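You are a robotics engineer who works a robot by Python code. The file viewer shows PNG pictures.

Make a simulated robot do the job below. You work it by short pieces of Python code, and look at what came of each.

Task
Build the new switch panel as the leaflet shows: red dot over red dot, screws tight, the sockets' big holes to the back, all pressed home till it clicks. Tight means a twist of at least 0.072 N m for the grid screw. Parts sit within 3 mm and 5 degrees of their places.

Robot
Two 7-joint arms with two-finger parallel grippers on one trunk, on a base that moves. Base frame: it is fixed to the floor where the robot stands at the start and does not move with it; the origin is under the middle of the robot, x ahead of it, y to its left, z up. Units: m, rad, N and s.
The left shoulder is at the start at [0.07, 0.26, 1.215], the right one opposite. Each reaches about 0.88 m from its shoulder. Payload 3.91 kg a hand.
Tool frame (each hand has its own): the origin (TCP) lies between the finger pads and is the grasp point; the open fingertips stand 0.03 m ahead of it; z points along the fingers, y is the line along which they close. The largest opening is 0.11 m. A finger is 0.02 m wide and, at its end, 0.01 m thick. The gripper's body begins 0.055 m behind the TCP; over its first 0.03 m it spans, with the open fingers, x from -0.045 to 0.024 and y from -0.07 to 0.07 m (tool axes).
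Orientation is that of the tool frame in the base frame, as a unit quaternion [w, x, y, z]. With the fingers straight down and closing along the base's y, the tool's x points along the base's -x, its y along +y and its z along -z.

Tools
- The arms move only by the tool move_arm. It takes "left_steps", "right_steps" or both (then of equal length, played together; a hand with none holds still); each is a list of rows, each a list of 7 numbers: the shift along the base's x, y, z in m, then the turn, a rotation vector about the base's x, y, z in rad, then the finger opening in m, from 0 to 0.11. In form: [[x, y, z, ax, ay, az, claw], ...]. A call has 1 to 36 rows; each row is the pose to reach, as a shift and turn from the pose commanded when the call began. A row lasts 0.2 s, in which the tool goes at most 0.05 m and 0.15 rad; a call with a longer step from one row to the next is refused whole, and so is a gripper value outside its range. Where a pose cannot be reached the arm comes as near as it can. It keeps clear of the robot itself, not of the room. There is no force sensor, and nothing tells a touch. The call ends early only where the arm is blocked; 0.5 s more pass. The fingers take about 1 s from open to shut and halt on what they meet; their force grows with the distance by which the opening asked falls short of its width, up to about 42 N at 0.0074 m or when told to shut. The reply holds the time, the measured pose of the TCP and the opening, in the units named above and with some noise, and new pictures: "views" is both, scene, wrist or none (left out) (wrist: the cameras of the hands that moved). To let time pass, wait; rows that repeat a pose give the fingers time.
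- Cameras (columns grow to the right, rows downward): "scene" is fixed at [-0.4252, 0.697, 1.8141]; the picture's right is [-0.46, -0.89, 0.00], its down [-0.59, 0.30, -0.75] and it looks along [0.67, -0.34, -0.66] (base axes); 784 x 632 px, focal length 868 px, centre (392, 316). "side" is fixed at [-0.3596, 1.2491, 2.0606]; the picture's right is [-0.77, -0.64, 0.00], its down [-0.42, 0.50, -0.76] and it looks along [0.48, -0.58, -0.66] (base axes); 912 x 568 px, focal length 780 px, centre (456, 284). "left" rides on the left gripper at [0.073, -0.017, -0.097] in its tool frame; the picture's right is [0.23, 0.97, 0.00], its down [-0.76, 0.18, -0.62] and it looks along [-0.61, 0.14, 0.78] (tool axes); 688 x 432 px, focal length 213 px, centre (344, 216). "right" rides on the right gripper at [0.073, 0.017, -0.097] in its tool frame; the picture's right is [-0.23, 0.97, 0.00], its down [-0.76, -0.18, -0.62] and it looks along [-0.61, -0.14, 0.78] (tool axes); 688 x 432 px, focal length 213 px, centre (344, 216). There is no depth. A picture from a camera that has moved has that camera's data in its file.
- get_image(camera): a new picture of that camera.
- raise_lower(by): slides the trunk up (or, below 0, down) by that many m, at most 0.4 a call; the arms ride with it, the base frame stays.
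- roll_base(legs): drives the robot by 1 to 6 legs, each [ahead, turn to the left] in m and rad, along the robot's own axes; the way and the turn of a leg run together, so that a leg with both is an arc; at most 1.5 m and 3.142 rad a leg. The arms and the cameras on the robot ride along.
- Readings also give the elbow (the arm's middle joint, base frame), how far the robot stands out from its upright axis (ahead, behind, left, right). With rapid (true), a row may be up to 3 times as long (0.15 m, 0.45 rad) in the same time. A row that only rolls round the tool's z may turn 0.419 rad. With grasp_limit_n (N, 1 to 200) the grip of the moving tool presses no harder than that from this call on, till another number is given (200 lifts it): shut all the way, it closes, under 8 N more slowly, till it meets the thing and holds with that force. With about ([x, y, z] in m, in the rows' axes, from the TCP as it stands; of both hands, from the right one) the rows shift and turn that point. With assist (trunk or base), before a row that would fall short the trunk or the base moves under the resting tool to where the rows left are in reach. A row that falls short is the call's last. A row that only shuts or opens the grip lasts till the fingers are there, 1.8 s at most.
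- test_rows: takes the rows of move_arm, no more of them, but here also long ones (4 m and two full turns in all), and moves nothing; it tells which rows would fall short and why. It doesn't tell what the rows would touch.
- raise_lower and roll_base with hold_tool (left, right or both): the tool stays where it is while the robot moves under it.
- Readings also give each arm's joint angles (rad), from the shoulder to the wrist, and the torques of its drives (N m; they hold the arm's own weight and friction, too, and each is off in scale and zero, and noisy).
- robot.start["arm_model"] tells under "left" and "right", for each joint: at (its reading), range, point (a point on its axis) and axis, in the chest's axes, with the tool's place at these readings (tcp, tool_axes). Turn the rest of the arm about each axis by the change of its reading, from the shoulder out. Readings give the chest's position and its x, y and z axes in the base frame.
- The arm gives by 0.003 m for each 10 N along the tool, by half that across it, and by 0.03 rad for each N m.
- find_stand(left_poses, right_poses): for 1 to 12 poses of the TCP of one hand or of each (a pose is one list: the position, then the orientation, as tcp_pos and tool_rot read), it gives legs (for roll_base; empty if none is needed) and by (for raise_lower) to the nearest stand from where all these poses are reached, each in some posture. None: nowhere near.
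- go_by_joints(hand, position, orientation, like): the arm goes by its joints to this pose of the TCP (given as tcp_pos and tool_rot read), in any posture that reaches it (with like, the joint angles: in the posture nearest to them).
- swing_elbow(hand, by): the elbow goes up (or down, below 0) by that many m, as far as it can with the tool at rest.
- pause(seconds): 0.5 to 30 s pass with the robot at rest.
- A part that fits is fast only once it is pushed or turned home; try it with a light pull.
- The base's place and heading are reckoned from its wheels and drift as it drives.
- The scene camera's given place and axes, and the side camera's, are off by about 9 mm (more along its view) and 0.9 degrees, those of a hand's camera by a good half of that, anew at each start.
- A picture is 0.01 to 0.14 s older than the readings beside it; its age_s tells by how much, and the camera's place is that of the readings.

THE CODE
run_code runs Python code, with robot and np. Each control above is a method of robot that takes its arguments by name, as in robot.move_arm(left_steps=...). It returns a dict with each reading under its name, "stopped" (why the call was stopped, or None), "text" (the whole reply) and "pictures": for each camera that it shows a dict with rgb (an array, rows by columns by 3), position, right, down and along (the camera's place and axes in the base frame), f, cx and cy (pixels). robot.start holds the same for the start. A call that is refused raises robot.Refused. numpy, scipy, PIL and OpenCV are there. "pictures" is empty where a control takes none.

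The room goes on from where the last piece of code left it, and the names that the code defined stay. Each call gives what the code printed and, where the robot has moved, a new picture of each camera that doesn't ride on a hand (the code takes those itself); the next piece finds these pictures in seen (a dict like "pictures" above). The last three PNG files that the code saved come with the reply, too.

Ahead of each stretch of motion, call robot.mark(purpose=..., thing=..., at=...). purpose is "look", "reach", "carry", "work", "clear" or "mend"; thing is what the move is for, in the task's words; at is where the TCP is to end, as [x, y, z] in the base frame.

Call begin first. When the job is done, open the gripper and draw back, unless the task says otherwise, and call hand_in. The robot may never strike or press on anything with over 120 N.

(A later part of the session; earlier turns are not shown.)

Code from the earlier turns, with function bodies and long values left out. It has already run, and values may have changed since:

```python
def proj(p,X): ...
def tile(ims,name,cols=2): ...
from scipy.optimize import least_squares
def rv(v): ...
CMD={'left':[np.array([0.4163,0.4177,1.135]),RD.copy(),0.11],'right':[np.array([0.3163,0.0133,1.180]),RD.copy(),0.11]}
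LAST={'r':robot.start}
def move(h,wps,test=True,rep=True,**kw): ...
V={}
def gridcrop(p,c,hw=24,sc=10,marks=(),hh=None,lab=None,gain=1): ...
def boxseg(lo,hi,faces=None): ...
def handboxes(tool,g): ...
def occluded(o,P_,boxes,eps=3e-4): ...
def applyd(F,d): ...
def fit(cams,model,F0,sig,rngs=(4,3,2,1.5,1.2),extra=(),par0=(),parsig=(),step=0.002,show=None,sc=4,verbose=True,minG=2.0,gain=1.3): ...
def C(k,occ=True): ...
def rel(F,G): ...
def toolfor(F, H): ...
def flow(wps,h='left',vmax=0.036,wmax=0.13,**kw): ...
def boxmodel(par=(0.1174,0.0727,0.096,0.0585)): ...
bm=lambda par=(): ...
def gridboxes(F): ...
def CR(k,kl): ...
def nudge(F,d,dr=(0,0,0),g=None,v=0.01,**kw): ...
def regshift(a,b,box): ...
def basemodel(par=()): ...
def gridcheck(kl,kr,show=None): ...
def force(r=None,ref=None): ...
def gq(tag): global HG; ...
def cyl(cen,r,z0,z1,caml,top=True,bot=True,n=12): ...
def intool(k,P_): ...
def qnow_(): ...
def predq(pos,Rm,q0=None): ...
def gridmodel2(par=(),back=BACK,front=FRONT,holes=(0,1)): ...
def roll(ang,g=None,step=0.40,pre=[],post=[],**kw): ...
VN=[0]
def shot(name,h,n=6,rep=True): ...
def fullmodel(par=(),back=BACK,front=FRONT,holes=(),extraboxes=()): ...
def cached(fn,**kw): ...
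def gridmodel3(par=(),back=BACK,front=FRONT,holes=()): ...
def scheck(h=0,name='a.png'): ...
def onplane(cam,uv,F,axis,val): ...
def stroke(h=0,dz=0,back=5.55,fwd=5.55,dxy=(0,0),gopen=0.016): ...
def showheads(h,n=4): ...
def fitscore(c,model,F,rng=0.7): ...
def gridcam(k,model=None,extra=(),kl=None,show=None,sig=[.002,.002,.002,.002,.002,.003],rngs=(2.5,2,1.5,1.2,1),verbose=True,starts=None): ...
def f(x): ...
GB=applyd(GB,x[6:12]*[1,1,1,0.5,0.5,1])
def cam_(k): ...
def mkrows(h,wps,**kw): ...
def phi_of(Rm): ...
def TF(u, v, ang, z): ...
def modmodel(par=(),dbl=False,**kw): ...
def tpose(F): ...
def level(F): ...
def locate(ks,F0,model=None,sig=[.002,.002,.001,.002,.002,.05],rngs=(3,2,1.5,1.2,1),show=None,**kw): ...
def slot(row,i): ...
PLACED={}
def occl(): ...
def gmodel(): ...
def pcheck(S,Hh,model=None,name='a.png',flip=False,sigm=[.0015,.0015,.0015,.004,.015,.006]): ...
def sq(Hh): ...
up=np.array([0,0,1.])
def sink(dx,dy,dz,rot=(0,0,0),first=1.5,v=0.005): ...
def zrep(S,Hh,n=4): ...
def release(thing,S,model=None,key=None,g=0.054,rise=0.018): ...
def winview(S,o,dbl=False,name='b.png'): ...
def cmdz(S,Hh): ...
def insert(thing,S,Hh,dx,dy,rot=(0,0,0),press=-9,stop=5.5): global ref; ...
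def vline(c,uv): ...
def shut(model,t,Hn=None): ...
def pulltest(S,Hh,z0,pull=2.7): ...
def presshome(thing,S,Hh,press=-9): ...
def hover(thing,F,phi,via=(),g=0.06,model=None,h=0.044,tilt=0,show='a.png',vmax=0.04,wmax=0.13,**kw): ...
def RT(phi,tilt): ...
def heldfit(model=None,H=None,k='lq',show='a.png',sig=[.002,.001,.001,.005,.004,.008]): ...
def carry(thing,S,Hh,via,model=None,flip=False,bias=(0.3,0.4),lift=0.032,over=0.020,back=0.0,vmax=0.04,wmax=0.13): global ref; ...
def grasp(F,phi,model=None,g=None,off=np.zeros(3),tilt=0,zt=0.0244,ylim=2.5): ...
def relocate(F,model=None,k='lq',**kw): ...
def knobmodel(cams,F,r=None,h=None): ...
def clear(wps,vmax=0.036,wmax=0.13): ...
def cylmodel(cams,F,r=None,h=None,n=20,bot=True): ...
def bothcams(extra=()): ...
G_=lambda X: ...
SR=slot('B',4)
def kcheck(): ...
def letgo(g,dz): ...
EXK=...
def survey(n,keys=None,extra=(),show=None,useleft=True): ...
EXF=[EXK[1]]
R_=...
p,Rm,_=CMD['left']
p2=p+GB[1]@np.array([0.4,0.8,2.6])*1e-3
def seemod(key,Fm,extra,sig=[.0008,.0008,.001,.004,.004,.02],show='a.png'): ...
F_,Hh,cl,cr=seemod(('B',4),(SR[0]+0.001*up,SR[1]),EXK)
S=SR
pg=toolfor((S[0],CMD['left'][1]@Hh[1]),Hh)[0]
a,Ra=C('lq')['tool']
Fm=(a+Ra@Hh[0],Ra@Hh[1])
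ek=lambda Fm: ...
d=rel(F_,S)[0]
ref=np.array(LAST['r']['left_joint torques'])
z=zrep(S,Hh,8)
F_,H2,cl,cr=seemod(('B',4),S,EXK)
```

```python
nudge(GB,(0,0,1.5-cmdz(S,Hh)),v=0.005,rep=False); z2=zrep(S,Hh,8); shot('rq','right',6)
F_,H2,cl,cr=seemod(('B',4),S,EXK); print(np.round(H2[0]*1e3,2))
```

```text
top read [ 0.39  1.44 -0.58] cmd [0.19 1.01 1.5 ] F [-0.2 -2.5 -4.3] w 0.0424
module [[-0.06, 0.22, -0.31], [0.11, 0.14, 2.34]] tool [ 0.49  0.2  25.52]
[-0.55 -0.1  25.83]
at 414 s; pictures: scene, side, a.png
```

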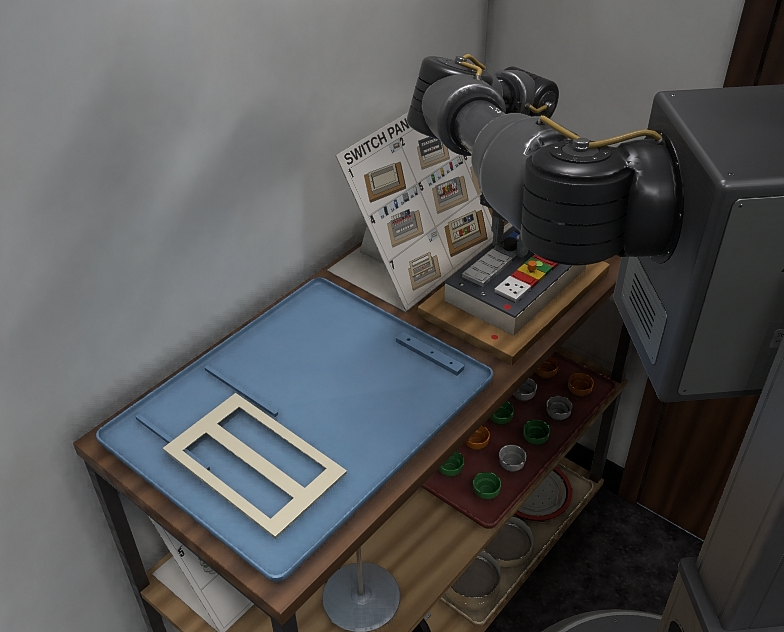

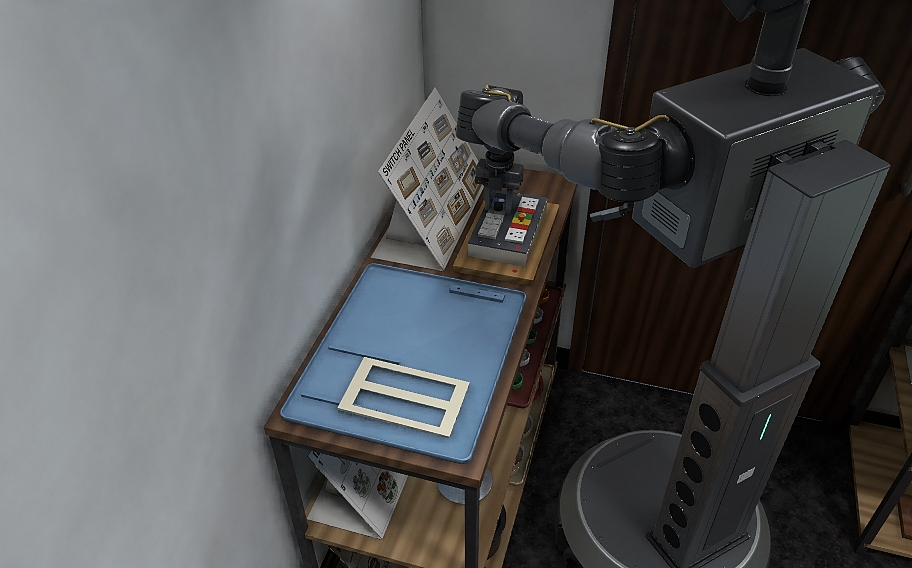

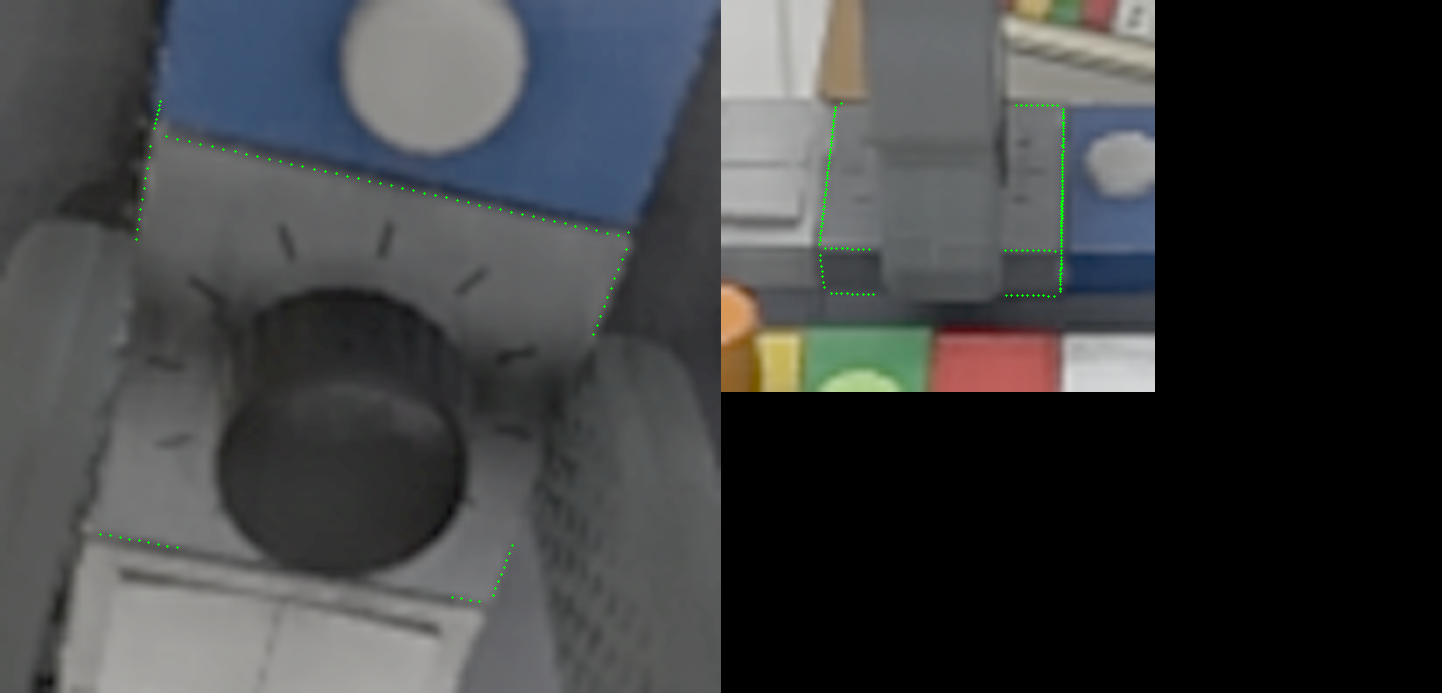

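```python
NAME={('B',0):'white switch',('B',1):'white switch',('B',2):'white switch',('B',3):'white switch',('B',4):'regulator',('B',5):'blue module',('B',6):'black module',('F',0):'socket',('F',1):'red switch',('F',2):'yellow fuse holder',('F',3):'green module',('F',4):'red switch',('F',5):'socket'}
HM=(np.array([0,0,0.0250]),np.diag([1.,-1,-1]))
def goto_mod(key,tips=15,g=0.055,purpose='mend'):
    S_=slot(*key); pg,Rg=toolfor(S_,HM); p,Rm,_=CMD['left']
    zt=(GB[0]+GB[1]@np.array([0,0,(tips+30)*1e-3]))[2]
    a=p.copy(); a[2]=max(zt,p[2]); b=pg.copy(); b[2]=zt
    wps=[(a,Rm,g,0.014),(b,Rg,g,0.03),(pg,Rg,g,0.008)]
    robot.mark(purpose=purpose,thing=NAME[key],at=[float(x) for x in pg])
    move('left',wps,rep=False); shot('lq','left',8,rep=False); shot('rq','right',8)
    F_,H_,cl,cr=seemod(key,S_,EXK); print('in tool',np.round(H_[0]*1e3,2)); return S_,H_,F_
robot.mark(purpose='clear',thing='regulator',at=[float(x) for x in CMD['left'][0]+0.025*up])
letgo(0.055,-0.8-cmdz(S,Hh))
S,Hh,F_=goto_mod(('F',3),tips=30)
R2=survey(VN[0],extra=EXK)
for k in R2: print(k,np.round(R2[k],2))
```

```text
opened to 0.0547
module [[0.47, 0.13, -0.11], [-0.35, 0.29, 6.87]] tool [-1.34 -0.15 25.65]
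in tool [ 1.76 -0.29 25.76]
('B', 0) [0. 0. 0.]
('B', 1) [0. 0. 0.]
('B', 2) [ 0.14  0.15 -0.07]
('B', 3) [-0.6   0.05  0.52]
('B', 4) [-0.39 -0.05  0.11]
('B', 5) [-0.    0.4   0.02]
('B', 6) [-0.03  0.64  0.04]
('F', 0) [-0.44  0.1   1.49]
('F', 1) [ 0.47 -0.18  0.24]
('F', 2) [-0.48 -0.03  0.34]
('F', 3) [ 0.29  0.16 -0.49]
('F', 4) [0.96 0.11 1.22]
('F', 5) [0.07 0.02 0.55]
at 417 s; pictures: scene, side, a.png
```

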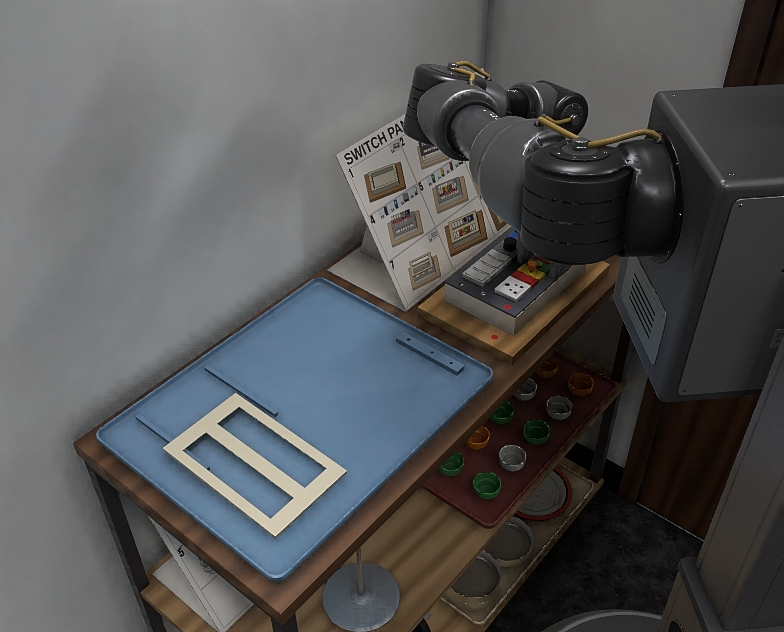

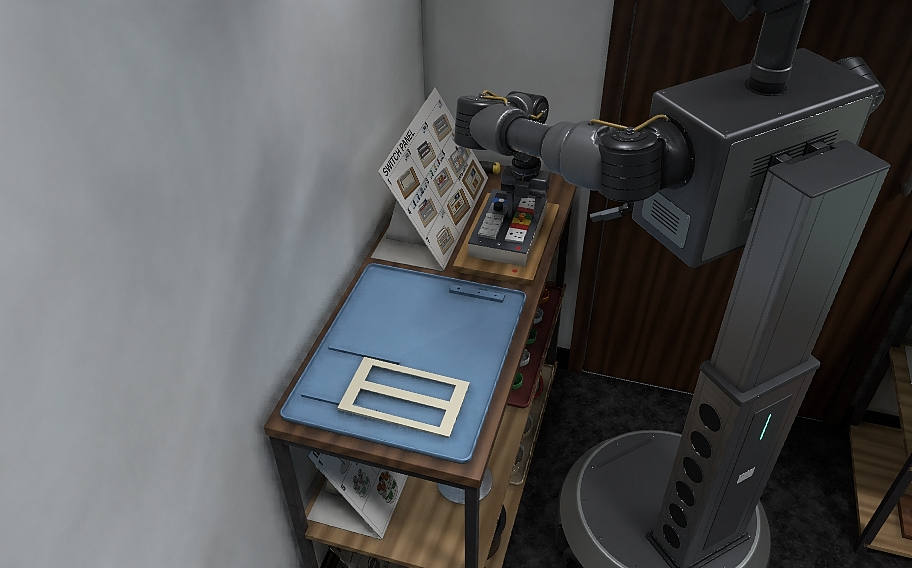

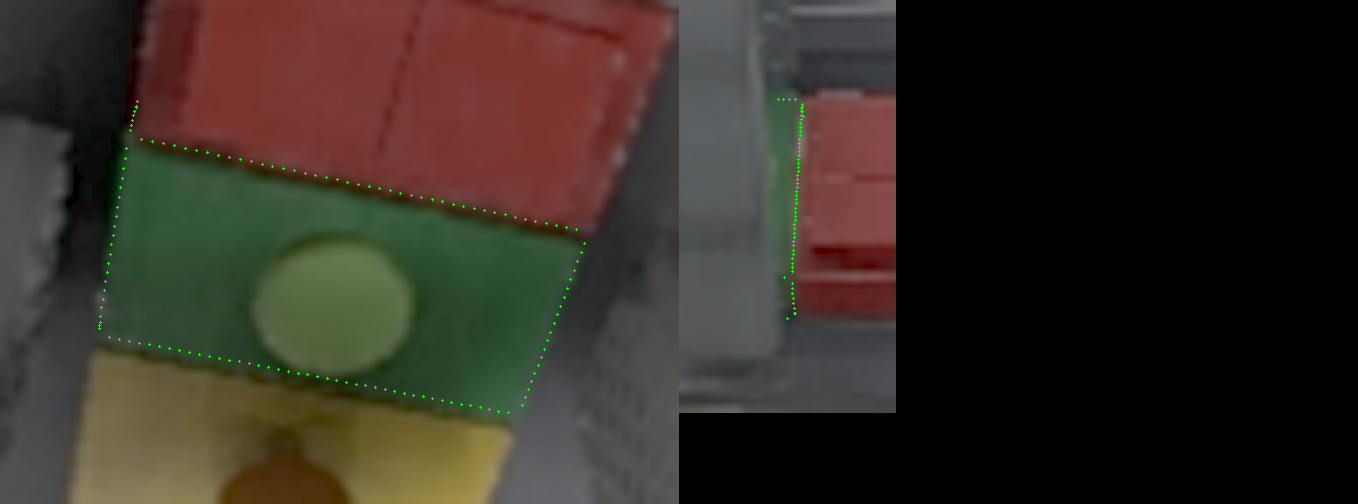

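```python
def toolreg(extra=None):
    gm=gmodel(); ex=[(F,np.array(lo)+.0004,np.array(hi)-.0004) for F,lo,hi in occl()]+list(EXK if extra is None else extra)
    cl=gridcam('lq',model=gm,extra=ex,rngs=(3,2.5,2,1.5,1.2,1),verbose=False); return cl
def zread(S_,lab=''):
    shot('lq','left',8,rep=False); a,Ra=C('lq')['tool']; t=GB[1].T@(a-S_[0])*1e3; c=GB[1].T@(CMD['left'][0]-S_[0])*1e3
    print(' ',lab,'read',np.round(t,2),'cmd',np.round(c,2),'F',force(ref=ref),'w',LAST['r']['left_grip_width']); return t[2],c[2],'lq%d'%VN[0]
def presspull(key,dx=0,dy=0,dz=0,press=10,pull=2.1,S_=None,thing=None):
    global ref
    S_=S_ or slot(*key); p,Rm,g=CMD['left']
    robot.mark(purpose='work',thing=thing or NAME[key],at=[float(x) for x in p])
    if g>0:
        p2=p+GB[1]@np.array([dx,dy,dz])*1e-3
        move('left',([(p2,Rm,g)] if (dx or dy or dz) else [])+[(p2,Rm,0.0)],rep=False)
    ref=np.array(LAST['r']['left_joint torques'])
    z0,c0,k0=zread(S_,'shut   ')
    nudge(GB,(0,0,z0-press-c0),v=0.006,rep=False); z1,c1,k1=zread(S_,'pressed')
    nudge(GB,(0,0,z1+pull-c1),v=0.006,rep=False); z2,c2,k2=zread(S_,'pulled ')
    tile([gridcrop(V[k],(344,184),42,7,hh=40,gain=1.8,lab=l) for k,l in((k0,'shut'),(k1,'pressed'),(k2,'pulled'))],'a.png',3)
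    print('  sank %.2f rose %.2f'%(z0-z1,z2-z1)); return z0,z1,z2,c2,(k0,k1,k2)
res=presspull(('F',3),dx=0.9,dz=-0.3)
```

```text
shut    read [-0.6   0.25 24.26] cmd [ 0.9  0.  24.7] F [0. 0. 0.] w 0.0426
  pressed read [-0.19  0.46 23.32] cmd [ 0.9   0.   14.26] F [-0.6  2.5 21.1] w 0.0426
  pulled  read [-0.    0.25 23.86] cmd [ 0.9   0.   25.42] F [-2.   0.9 -0.6] w 0.0426
  sank 0.94 rose 0.54
at 419 s; pictures: scene, side, a.png
```

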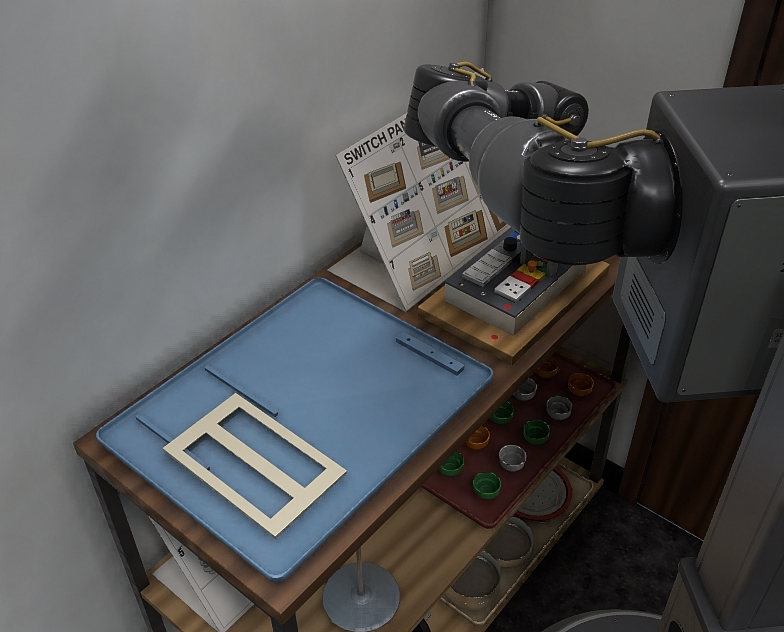

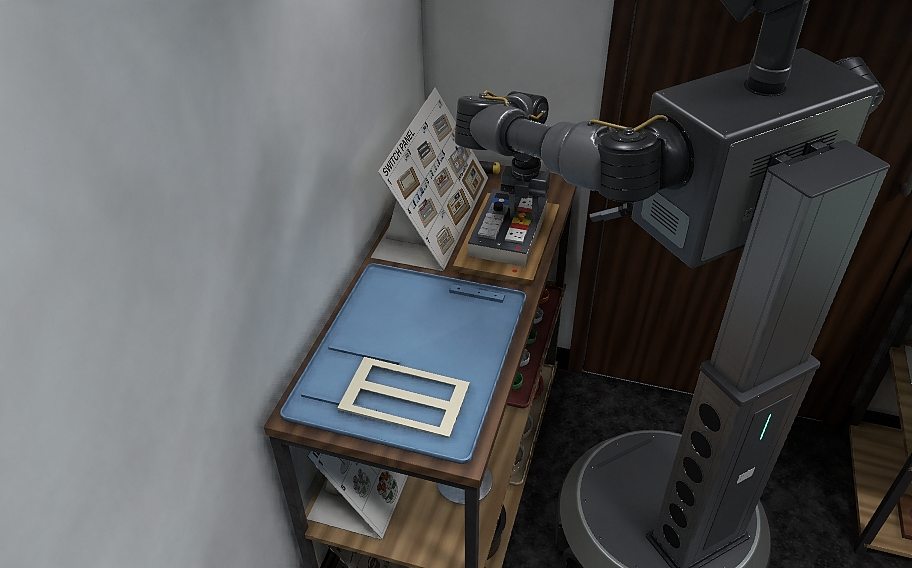

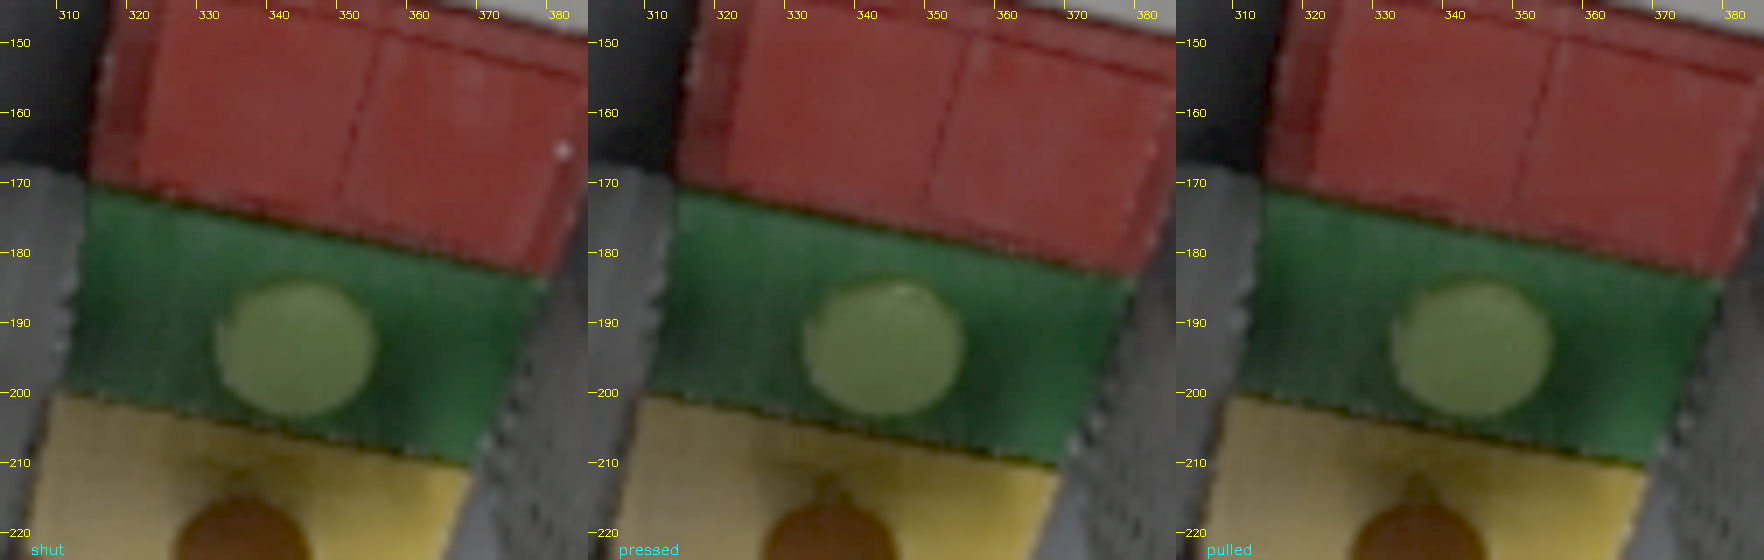

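```python
from scipy.ndimage import map_coordinates,gaussian_filter
def hp(k):
    g=np.log(V[k]['rgb'].astype(float).mean(2)+12); return gaussian_filter(g,0.9)-gaussian_filter(g,4)
def handmove(k1,k2,skip=(),c1=None):
    c=c1 or C(k1); P_=[]
    for key,(F,m) in PLACED.items():
        if key in skip: continue
        lo,hi=m()[1][0]; xs,ys=np.meshgrid(np.arange(lo[0]+.0005,hi[0],.0007),np.arange(lo[1]-.0015,hi[1]+.0015,.0007))
        P_.append(np.stack([xs.ravel(),ys.ravel(),0*xs.ravel()],1)@F[1].T+F[0])
    P_=np.concatenate(P_); uv=proj(c,P_)
    big=lambda B:[(F,np.array(lo)-.004,np.array(hi)+.004) for F,lo,hi in B]
    ok=(uv[:,0]>5)&(uv[:,0]<683)&(uv[:,1]>5)&(uv[:,1]<427)&~occluded(c['position'],P_,big(list(c['occ'])+EXK+[(PLACED[k][0],*PLACED[k][1]()[1][0]) for k in skip]))
    P_=P_[ok]; A=hp(k1);B=hp(k2); uv=uv[ok]; a=map_coordinates(A,[uv[:,1]-.5,uv[:,0]-.5],order=1)
    t=c['tool'][0]+c['tool'][1]@np.array([0,0,.027])
    def f(x):
        Q=(P_-t-GB[1]@x[:3]*1e-3)@rv(GB[1]@x[3:]*1e-3)+t; u=proj(c,Q)
        return np.r_[map_coordinates(B,[u[:,1]-.5,u[:,0]-.5],order=1)-a,x[3:]*1e-3]
    r=least_squares(f,np.zeros(6),diff_step=None,jac=lambda x:np.stack([(f(x+d)-f(x-d))/(2*d.sum()) for d in np.diag([.1,.1,.1,.7,.7,.7])],1),loss='soft_l1',f_scale=0.02)
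    return np.round(r.x,2)
k0,k1,k2=res[4]
print('green shut->pressed',handmove(k0,k1,[('F',3)]),' pressed->pulled',handmove(k1,k2,[('F',3)]))
print('regulator loose shut->pressed',handmove('lq148','lq151',[('B',4)]),'pressed->pulled',handmove('lq151','lq152',[('B',4)]))
print('knob pull 2',handmove('lq145','lq146',[('B',4)]))
print('fuse pull',handmove('lq132','lq133',[('F',2)]))
```

```text
green shut->pressed [-0.03 -0.04 -0.39 -2.35 -1.64 -0.65]  pressed->pulled [ 0.08  0.05  0.07 -3.89  5.12 -0.86]
regulator loose shut->pressed [ 0.23  0.16 -1.07  1.79 -1.57  0.48] pressed->pulled [ 0.    0.01 -0.05 -1.68 -0.43 -0.4 ]
knob pull 2 [ 0.04 -0.01  2.65 -1.92  3.59 -1.32]
fuse pull [ 0.06  0.06  0.42 -3.73  1.81  0.03]
at 419 s; pictures: none, as the robot has not moved
```

```python
def presspull(key,dx=0,dy=0,dz=0,press=10,pull=2.1,S_=None,thing=None):
    global ref,ZS
    S_=S_ or slot(*key); p,Rm,g=CMD['left']
    robot.mark(purpose='work',thing=thing or NAME[key],at=[float(x) for x in p])
    if g>0:
        p2=p+GB[1]@np.array([dx,dy,dz])*1e-3
        move('left',([(p2,Rm,g)] if (dx or dy or dz) else [])+[(p2,Rm,0.0)],rep=False)
    ref=np.array(LAST['r']['left_joint torques'])
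    z0,c0,k0=zread(S_,'shut   ')
    nudge(GB,(0,0,z0-press-c0),v=0.006,rep=False); z1,c1,k1=zread(S_,'pressed')
    m1=handmove(k0,k1,[key]); zs=(z0+m1[2]+z1)/2
    nudge(GB,(0,0,zs+pull-c1),v=0.006,rep=False); z2,c2,k2=zread(S_,'pulled '); m2=handmove(k1,k2,[key])
    tile([gridcrop(V[k],(344,184),42,7,hh=40,gain=1.8,lab=l) for k,l in((k0,'shut'),(k1,'pressed'),(k2,'pulled'))],'a.png',3)
    lag=c2-((2*zs+m2[2]*2+z2)/3); ZS=zs-c2
    print(key,NAME[key],'sank',-m1[2],'rose',m2[2],'lag',round(lag,2),m1,m2); CHK[key]=(-m1[2],m2[2],lag); return m2[2]<0.3
CHK={('F',3):(0.39,0.07,2.0),('B',4):(1.07,-0.05,2.1)}
def slide_to(key,ZS_,cross=False,g=0.055):
    S_=slot(*key); pg,Rg=toolfor(S_,HM)
    robot.mark(purpose='clear',thing='module',at=[float(x) for x in CMD['left'][0]])
    letgo(g,ZS_-0.5); p,Rm,_=CMD['left']
    robot.mark(purpose='reach',thing=NAME[key],at=[float(x) for x in pg])
    if cross:
        wps=[(p+0.012*up,Rm,g,0.012),((p+pg)/2+0.017*up,Rg,g,0.034),(pg+0.012*up,Rg,g,0.034),(pg,Rg,g,0.008)]
    else:
        wps=[((p+pg)/2+0.003*up,Rg,g,0.024),(pg,Rg,g,0.016)]
    move('left',wps,rep=False); shot('lq','left',8,rep=False)
    cl=toolreg(); t=GB[1].T@(cl['tool'][0]-S_[0])*1e3; t2=GB[1].T@(C('lq')['tool'][0]-S_[0])*1e3; print('tool seen',np.round(t,2),'read',np.round(t2,2))
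    t[2]=(t[2]-0.5+t2[2])/2
    dx=-t[0] if abs(t[0])>1.2 else 0; dy=-t[1] if abs(t[1])>1.2 else 0; dz=25-t[2] if not 23.2<t[2]<26.3 else 0
    assert abs(t[0])<4 and abs(t[1])<3.5 and 21<t[2]<29
    return dx,dy,dz
d=slide_to(('F',4),-2.0); print(d); ok=presspull(('F',4),*d); print(ok)
```

```text
opened to 0.0548
tool seen [-1.09  0.02 25.24] read [-0.35  0.39 25.05]
(0, 0, 0)
  shut    read [-0.19  0.14 24.93] cmd [ 0.  0. 25.] F [0. 0. 0.] w 0.0426
  pressed read [ 0.13  0.19 25.29] cmd [ 0.    0.   14.93] F [-0.1  3.  19.9] w 0.0426
  pulled  read [ 0.58  0.28 25.16] cmd [ 0.    0.   27.18] F [ 0.4 -0.6 -4.8] w 0.0426
('F', 4) red switch sank 0.06 rose 0.04 lag 2.05 [-0.01 -0.03 -0.06  1.37 -0.6   0.  ] [ 0.02  0.04  0.04 -1.33  0.17 -0.74]
True
at 424 s; pictures: scene, side, a.png
```

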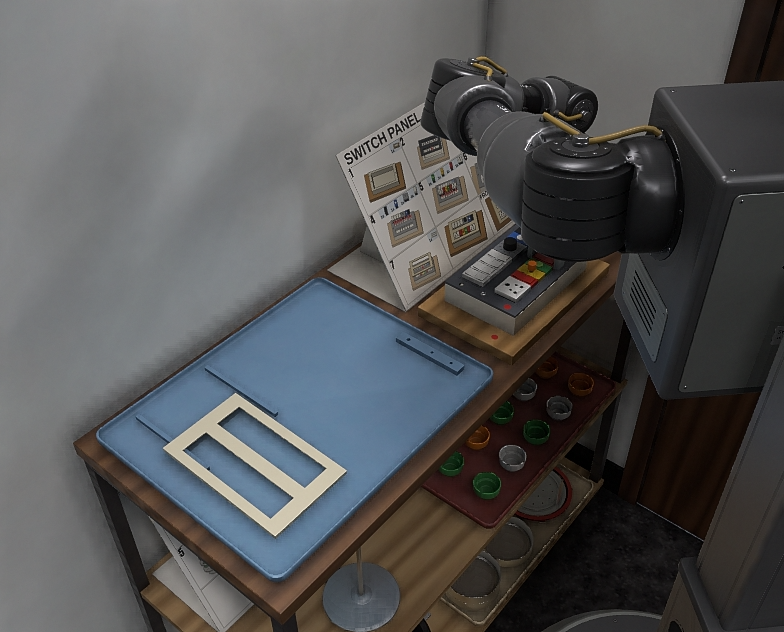

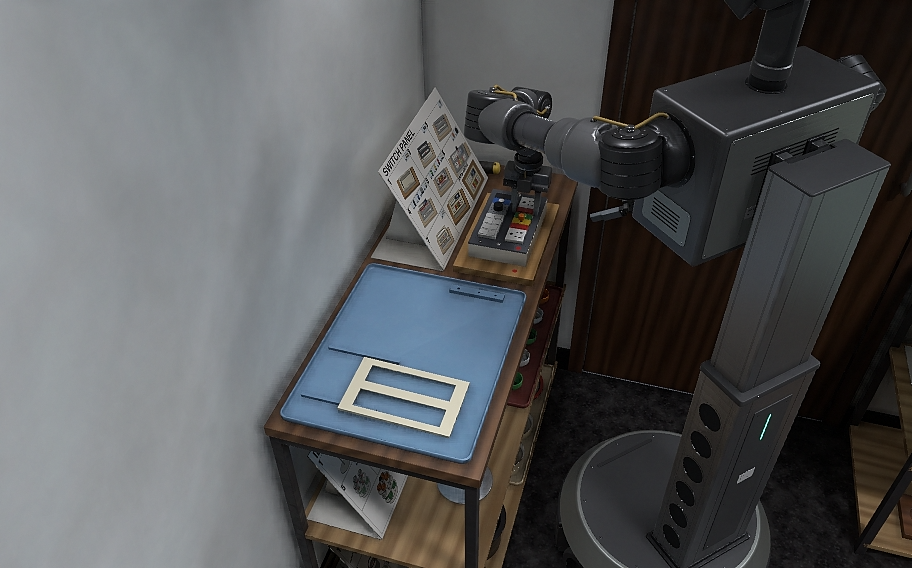

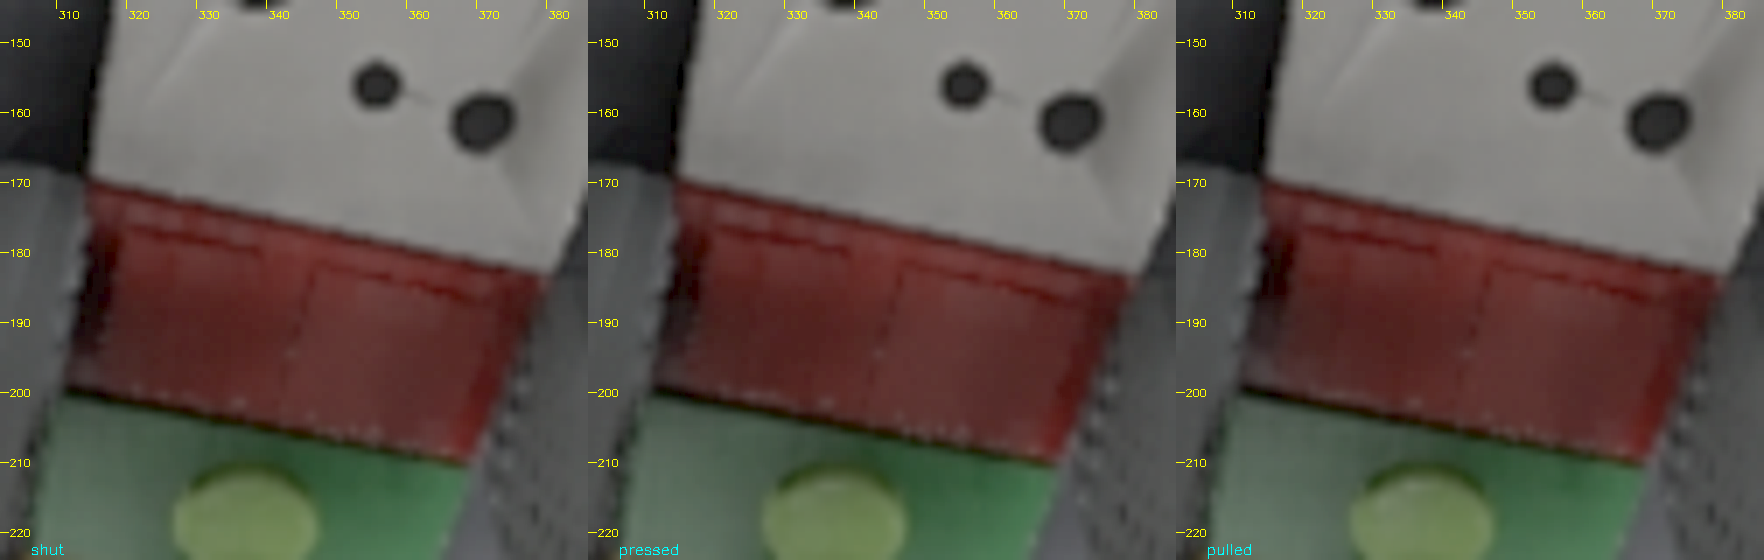

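```python
for key,cross in [(('F',5),False),(('B',6),True),(('B',5),False)]:
    d=slide_to(key,ZS,cross); print(d); ok=presspull(key,*d,press=11 if key==('F',5) else 9)
    if not ok: break
```

```text
opened to 0.0545
tool seen [-0.64  0.11 25.73] read [ 0.4  -0.05 24.74]
(0, 0, 0)
  shut    read [ 0.05 -0.12 27.06] cmd [ 0.  0. 25.] F [0. 0. 0.] w 0.0427
  pressed read [ 0.05 -0.18 27.03] cmd [ 0.    0.   16.06] F [ 0.8  2.9 17.2] w 0.0427
  pulled  read [-0.08  0.89 30.62] cmd [ 0.    0.   29.07] F [ 1.2  2.2 -0.5] w 0.0427
('F', 5) socket sank 0.14 rose 4.4 lag -2.05 [ 0.07 -0.01 -0.14  1.86  2.35  1.93] [-0.14  0.17  4.4  -0.06 -3.14 -2.07]
at 428 s; pictures: scene, side, a.png
```

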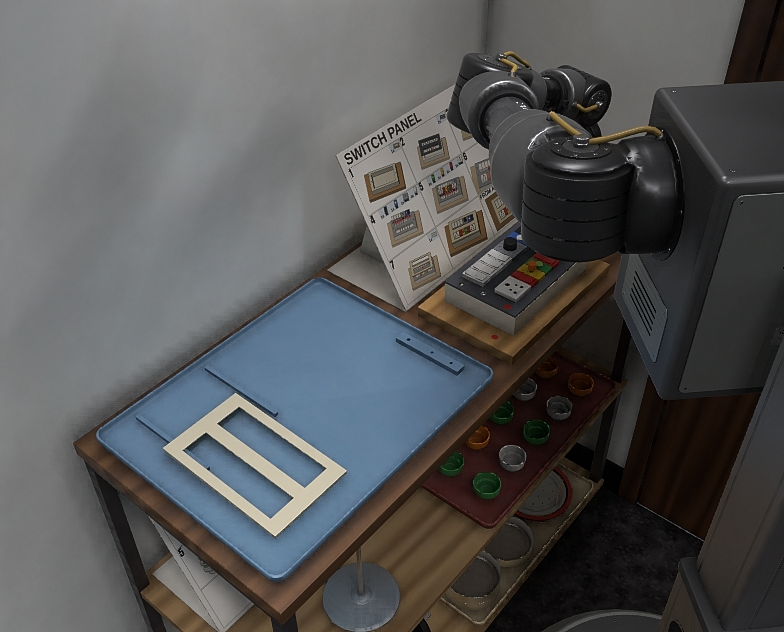

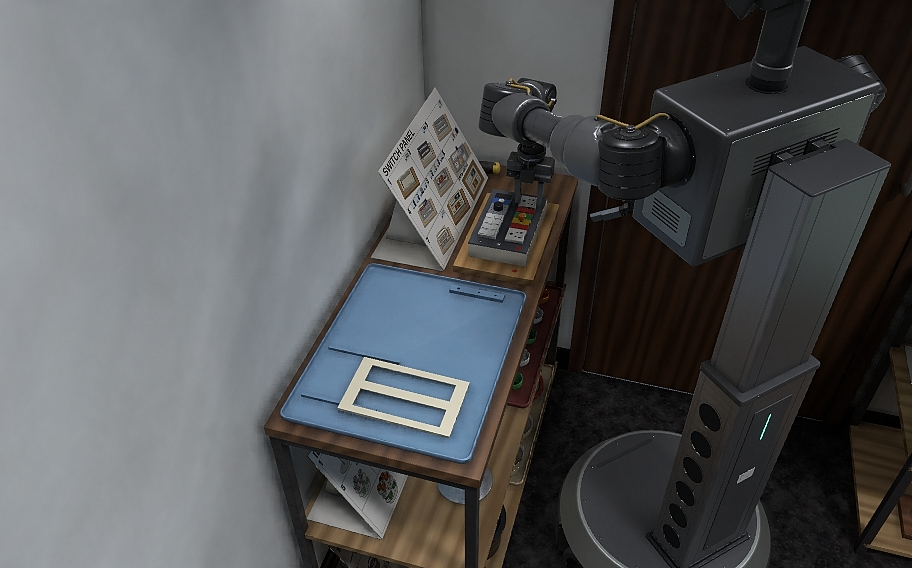

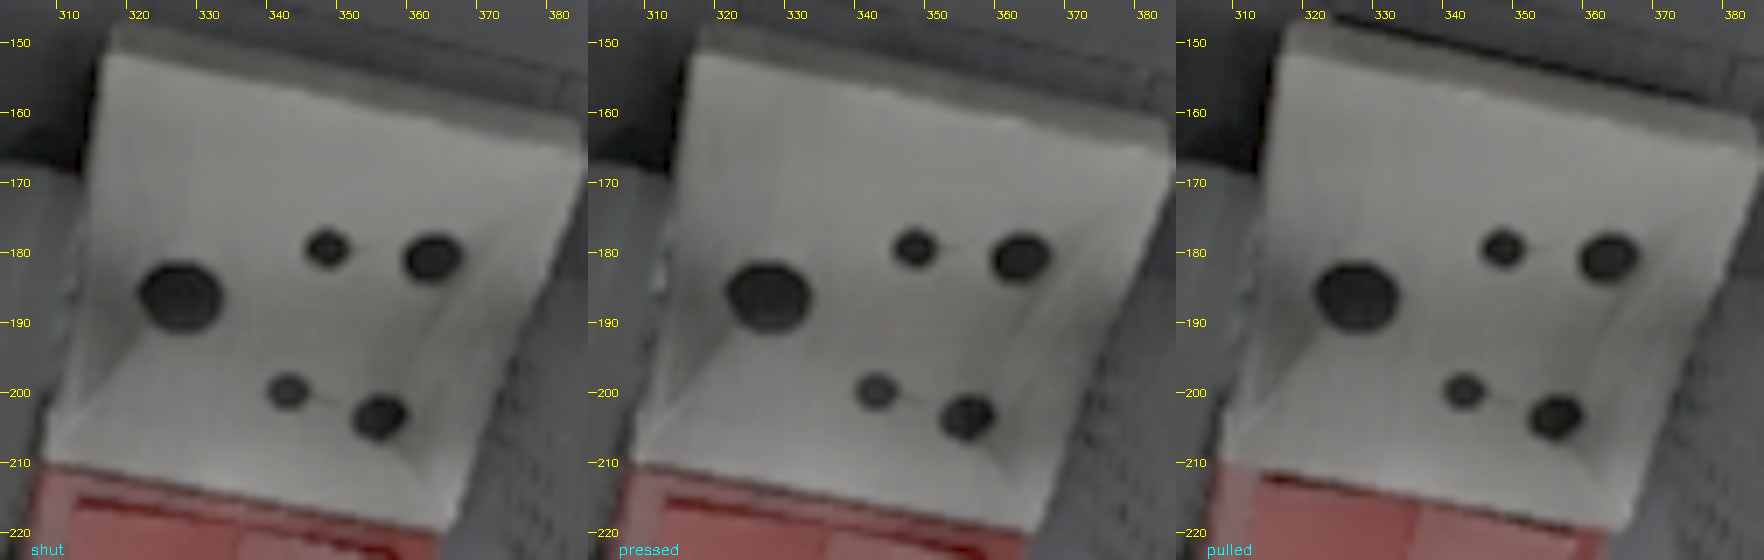

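```python
def ztrue(key,S_,k='lq',lift=0):
    keep=PLACED.pop(key); m=keep[1]; Fm=(S_[0]+lift*up,S_[1])
    try: cl=toolreg(EXK+[(Fm,np.array(lo)-.001,np.array(hi)+.001) for lo,hi in m()[1]])
    finally: PLACED[key]=keep
    return (GB[1].T@(cl['tool'][0]-S_[0])*1e3)[2]-(0.5 if key[0]=='F' else -0.3)
def reseat(key,zseat,press=11,pull=1.8):
    global ref,ZS
    S_=slot(*key); cz=lambda:(GB[1].T@(CMD['left'][0]-S_[0])*1e3)[2]
    robot.mark(purpose='mend',thing=NAME[key],at=[float(x) for x in toolfor(S_,HM)[0]])
    nudge(GB,(0,0,zseat+24.5-cz()),v=0.012,rep=False); shot('lq','left',8,rep=False); shot('rq','right',6)
    a,Ra=C('lq')['tool']; Fm=(a+Ra@np.array([0,0,zseat*1e-3]),Ra@HM[1])
    F_,H2,cl,cr=seemod(key,Fm,EXK,sig=[.0015,.001,.001,.006,.006,.01],show='b.png'); print(np.round(H2[0]*1e3,2))
    d=rel(F_,S_)[0]; assert abs(d[0])<1.2 and abs(d[1])<1.2
    sink(-0.5*d[0],-0.5*d[1],cz()-zseat-4.0,v=0.007); z,c,k=zread(S_,'lowered'); ref=np.array(LAST['r']['left_joint torques']); assert z-c<4
    robot.mark(purpose='work',thing=NAME[key],at=[float(x) for x in toolfor(S_,HM)[0]])
    nudge(GB,(0,0,zseat-press-cz()),v=0.005,rep=False); z1,c1,k1=zread(S_,'pressed'); zc=ztrue(key,S_)
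    zs=(2*zc+2*zseat+z1)/5; print('cam',round(zc,2),'seat',round(zs,2)); assert zc<zseat+0.9
    nudge(GB,(0,0,zs+pull-c1),v=0.005,rep=False); z2,c2,k2=zread(S_,'pulled '); m2=handmove(k1,k2,[key]); ZS=zs-c2
    tile([gridcrop(V[k],(344,184),42,7,hh=40,gain=1.8,lab=l) for k,l in((k1,'pressed'),(k2,'pulled'))],'a.png',2)
    print(key,'rose',m2[2],m2); CHK[key]=('reseated',m2[2],pull); return m2[2]<0.3
ok=reseat(('F',5),25.3,press=12); print(ok)
```

```text
module [[0.7, 0.54, 25.35], [-0.87, -1.98, 0.84]] tool [-1.27  0.21 50.9 ]
[ 1.96 -0.35 25.55]
left t 430.4 stop None pos [ 0.5438 -0.12    0.9282] err mm [ 1.3 -0.8  0.7] rot err mrad [ 3.6  1.3 -2.1] grip 0.0427 q [1.391, 0.113, -1.852, 1.098, -1.223, -0.024, -1.358]
  lowered read [ 0.94  0.54 30.23] cmd [-0.35 -0.27 29.3 ] F [ 0.8  2.1 -0.3] w 0.0427
  pressed read [-0.25  0.11 25.64] cmd [-0.35 -0.27 13.3 ] F [-0.5  2.4 24.3] w 0.0427
cam 25.66 seat 25.51
  pulled  read [-0.23  0.1  25.68] cmd [-0.35 -0.27 27.31] F [ 2.2 -1.4 -4.5] w 0.0427
('F', 5) rose 0.11 [-0.04  0.09  0.11 -3.45  0.68 -0.11]
True
at 432 s; pictures: scene, side, b.png, a.png
```

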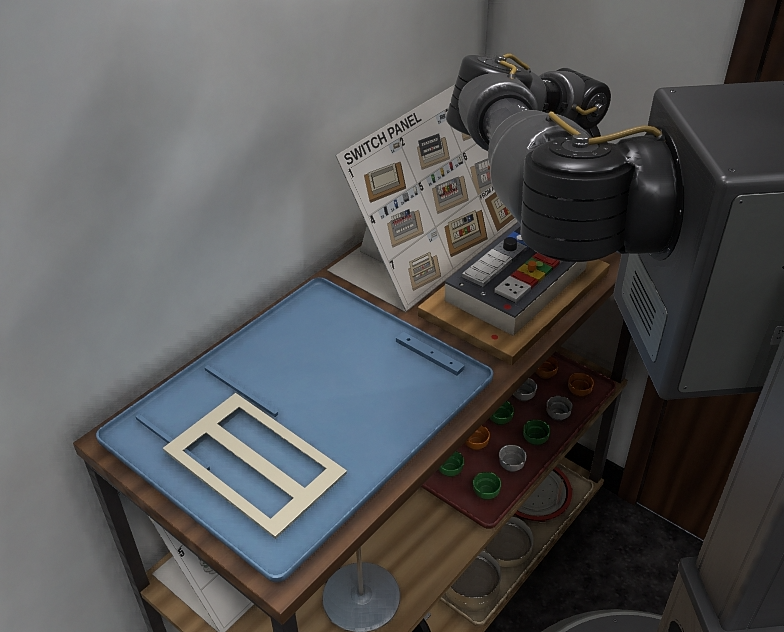

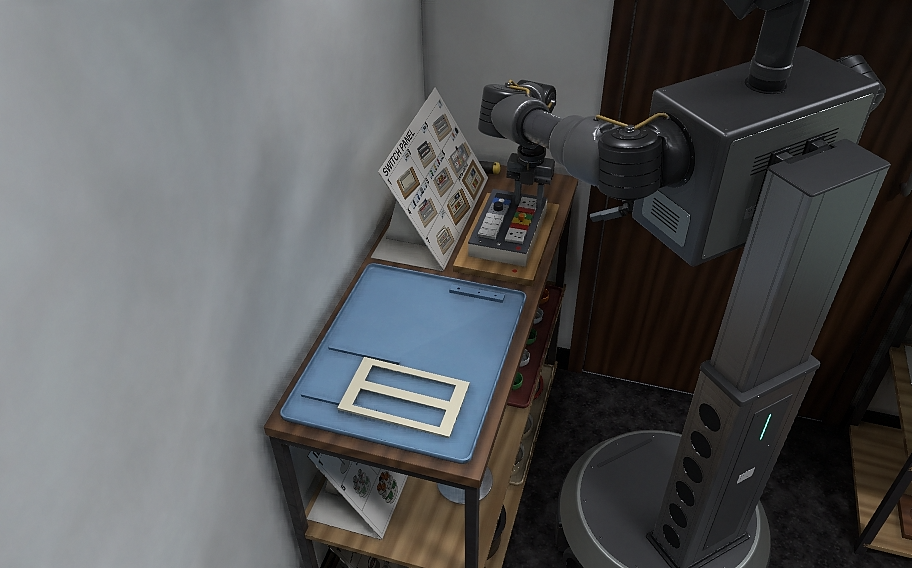

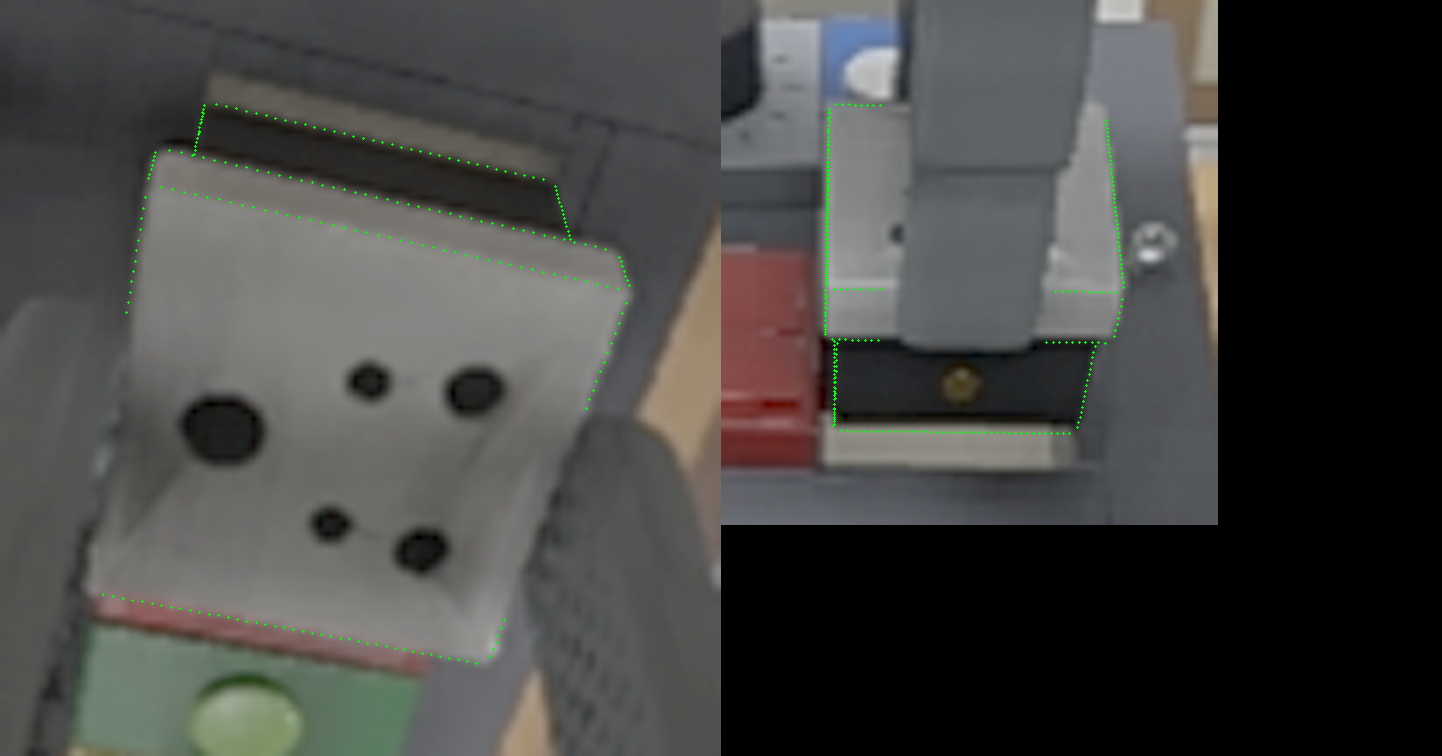

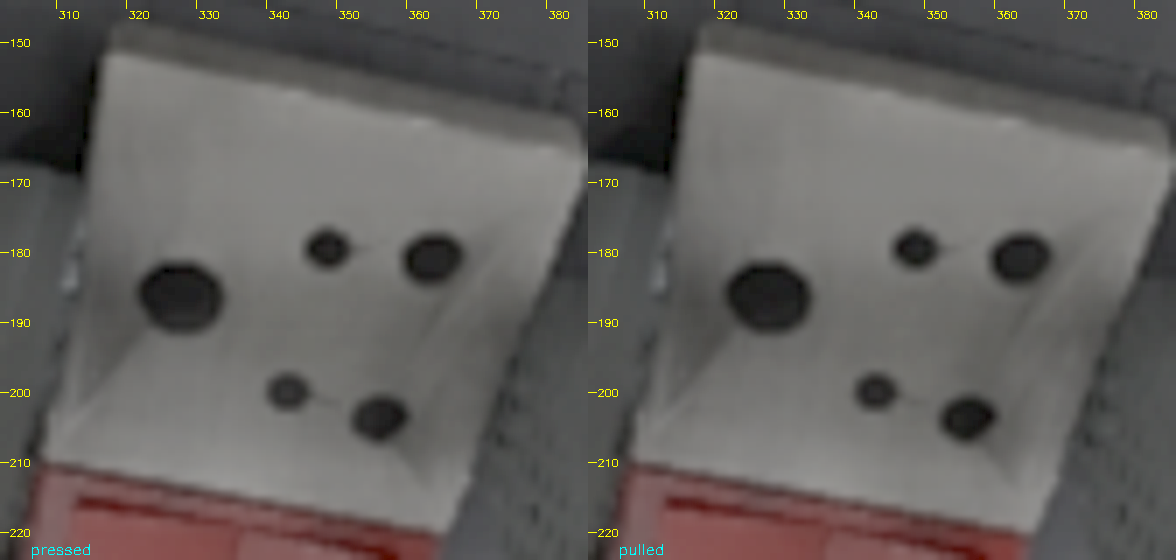

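```python
def presspull(key,dx=0,dy=0,dz=0,press=9,pull=1.8,S_=None,thing=None):
    global ref,ZS,ZSEAT
    S_=S_ or slot(*key); p,Rm,g=CMD['left']
    robot.mark(purpose='work',thing=thing or NAME[key],at=[float(x) for x in p])
    if g>0:
        p2=p+GB[1]@np.array([dx,dy,dz])*1e-3
        move('left',([(p2,Rm,g)] if (dx or dy or dz) else [])+[(p2,Rm,0.0)],rep=False)
    ref=np.array(LAST['r']['left_joint torques'])
    z0,c0,k0=zread(S_,'shut   ')
    nudge(GB,(0,0,-press),v=0.006,rep=False); z1,c1,k1=zread(S_,'pressed'); zc=ztrue(key,S_)
    m1=handmove(k0,k1,[key]); est=[zc,zc,(z0+m1[2]+z1)/2,c0+m1[2],c0+m1[2]]; zs=ZSEAT=float(np.mean(est))
    nudge(GB,(0,0,zs+pull-c1),v=0.006,rep=False); z2,c2,k2=zread(S_,'pulled '); m2=handmove(k1,k2,[key]); ZS=zs-c2
    tile([gridcrop(V[k],(344,184),42,7,hh=40,gain=1.8,lab=l) for k,l in((k0,'shut'),(k1,'pressed'),(k2,'pulled'))],'a.png',3)
    print(key,NAME[key],'sank',-m1[2],'rose',m2[2],'est',np.round(est[1:4],2),m1,m2); CHK[key]=(-m1[2],m2[2],pull); return m2[2]<0.3
for key,cross in [(('B',6),True),(('B',5),False)]:
    d=slide_to(key,ZS,cross); print(d); ok=presspull(key,*d)
    if not ok: break
```

```text
opened to 0.0545
tool seen [-1.43  0.34 24.92] read [-0.32  0.51 24.41]
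(np.float64(1.4311713570824327), 0, 0)
  shut    read [ 0.49  0.41 24.66] cmd [ 1.43  0.   25.  ] F [0. 0. 0.] w 0.0428
  pressed read [ 0.5   0.31 24.53] cmd [ 1.43  0.   16.  ] F [-0.   2.4 18.3] w 0.0428
  pulled  read [ 0.72  0.22 24.36] cmd [ 1.43  0.   26.73] F [-0.1 -0.6 -3.1] w 0.0428
('B', 6) black module sank 0.15 rose 0.09 est [25.2  24.52 24.85] [-0.1  -0.13 -0.15  2.01 -1.3   0.84] [ 0.12  0.14  0.09 -4.7   1.31 -0.87]
opened to 0.0547
tool seen [-1.93 -0.02 24.98] read [-0.12  0.29 24.57]
(np.float64(1.9250496176693959), 0, 0)
  shut    read [ 1.11  1.24 24.3 ] cmd [ 1.93  0.   25.  ] F [0. 0. 0.] w 0.0426
  pressed read [ 1.12  1.19 24.24] cmd [ 1.93  0.   16.  ] F [-1.   2.7 17. ] w 0.0426
  pulled  read [ 1.23  1.29 24.32] cmd [ 1.93  0.   26.73] F [-1.2  0.2 -3.8] w 0.0426
('B', 5) blue module sank -0.05 rose -0.17 est [25.13 24.3  25.05] [ 0.09  0.04  0.05  1.76  0.12 -0.32] [ 0.01 -0.05 -0.17 -3.11  3.27 -0.7 ]
at 442 s; pictures: scene, side, a.png
```

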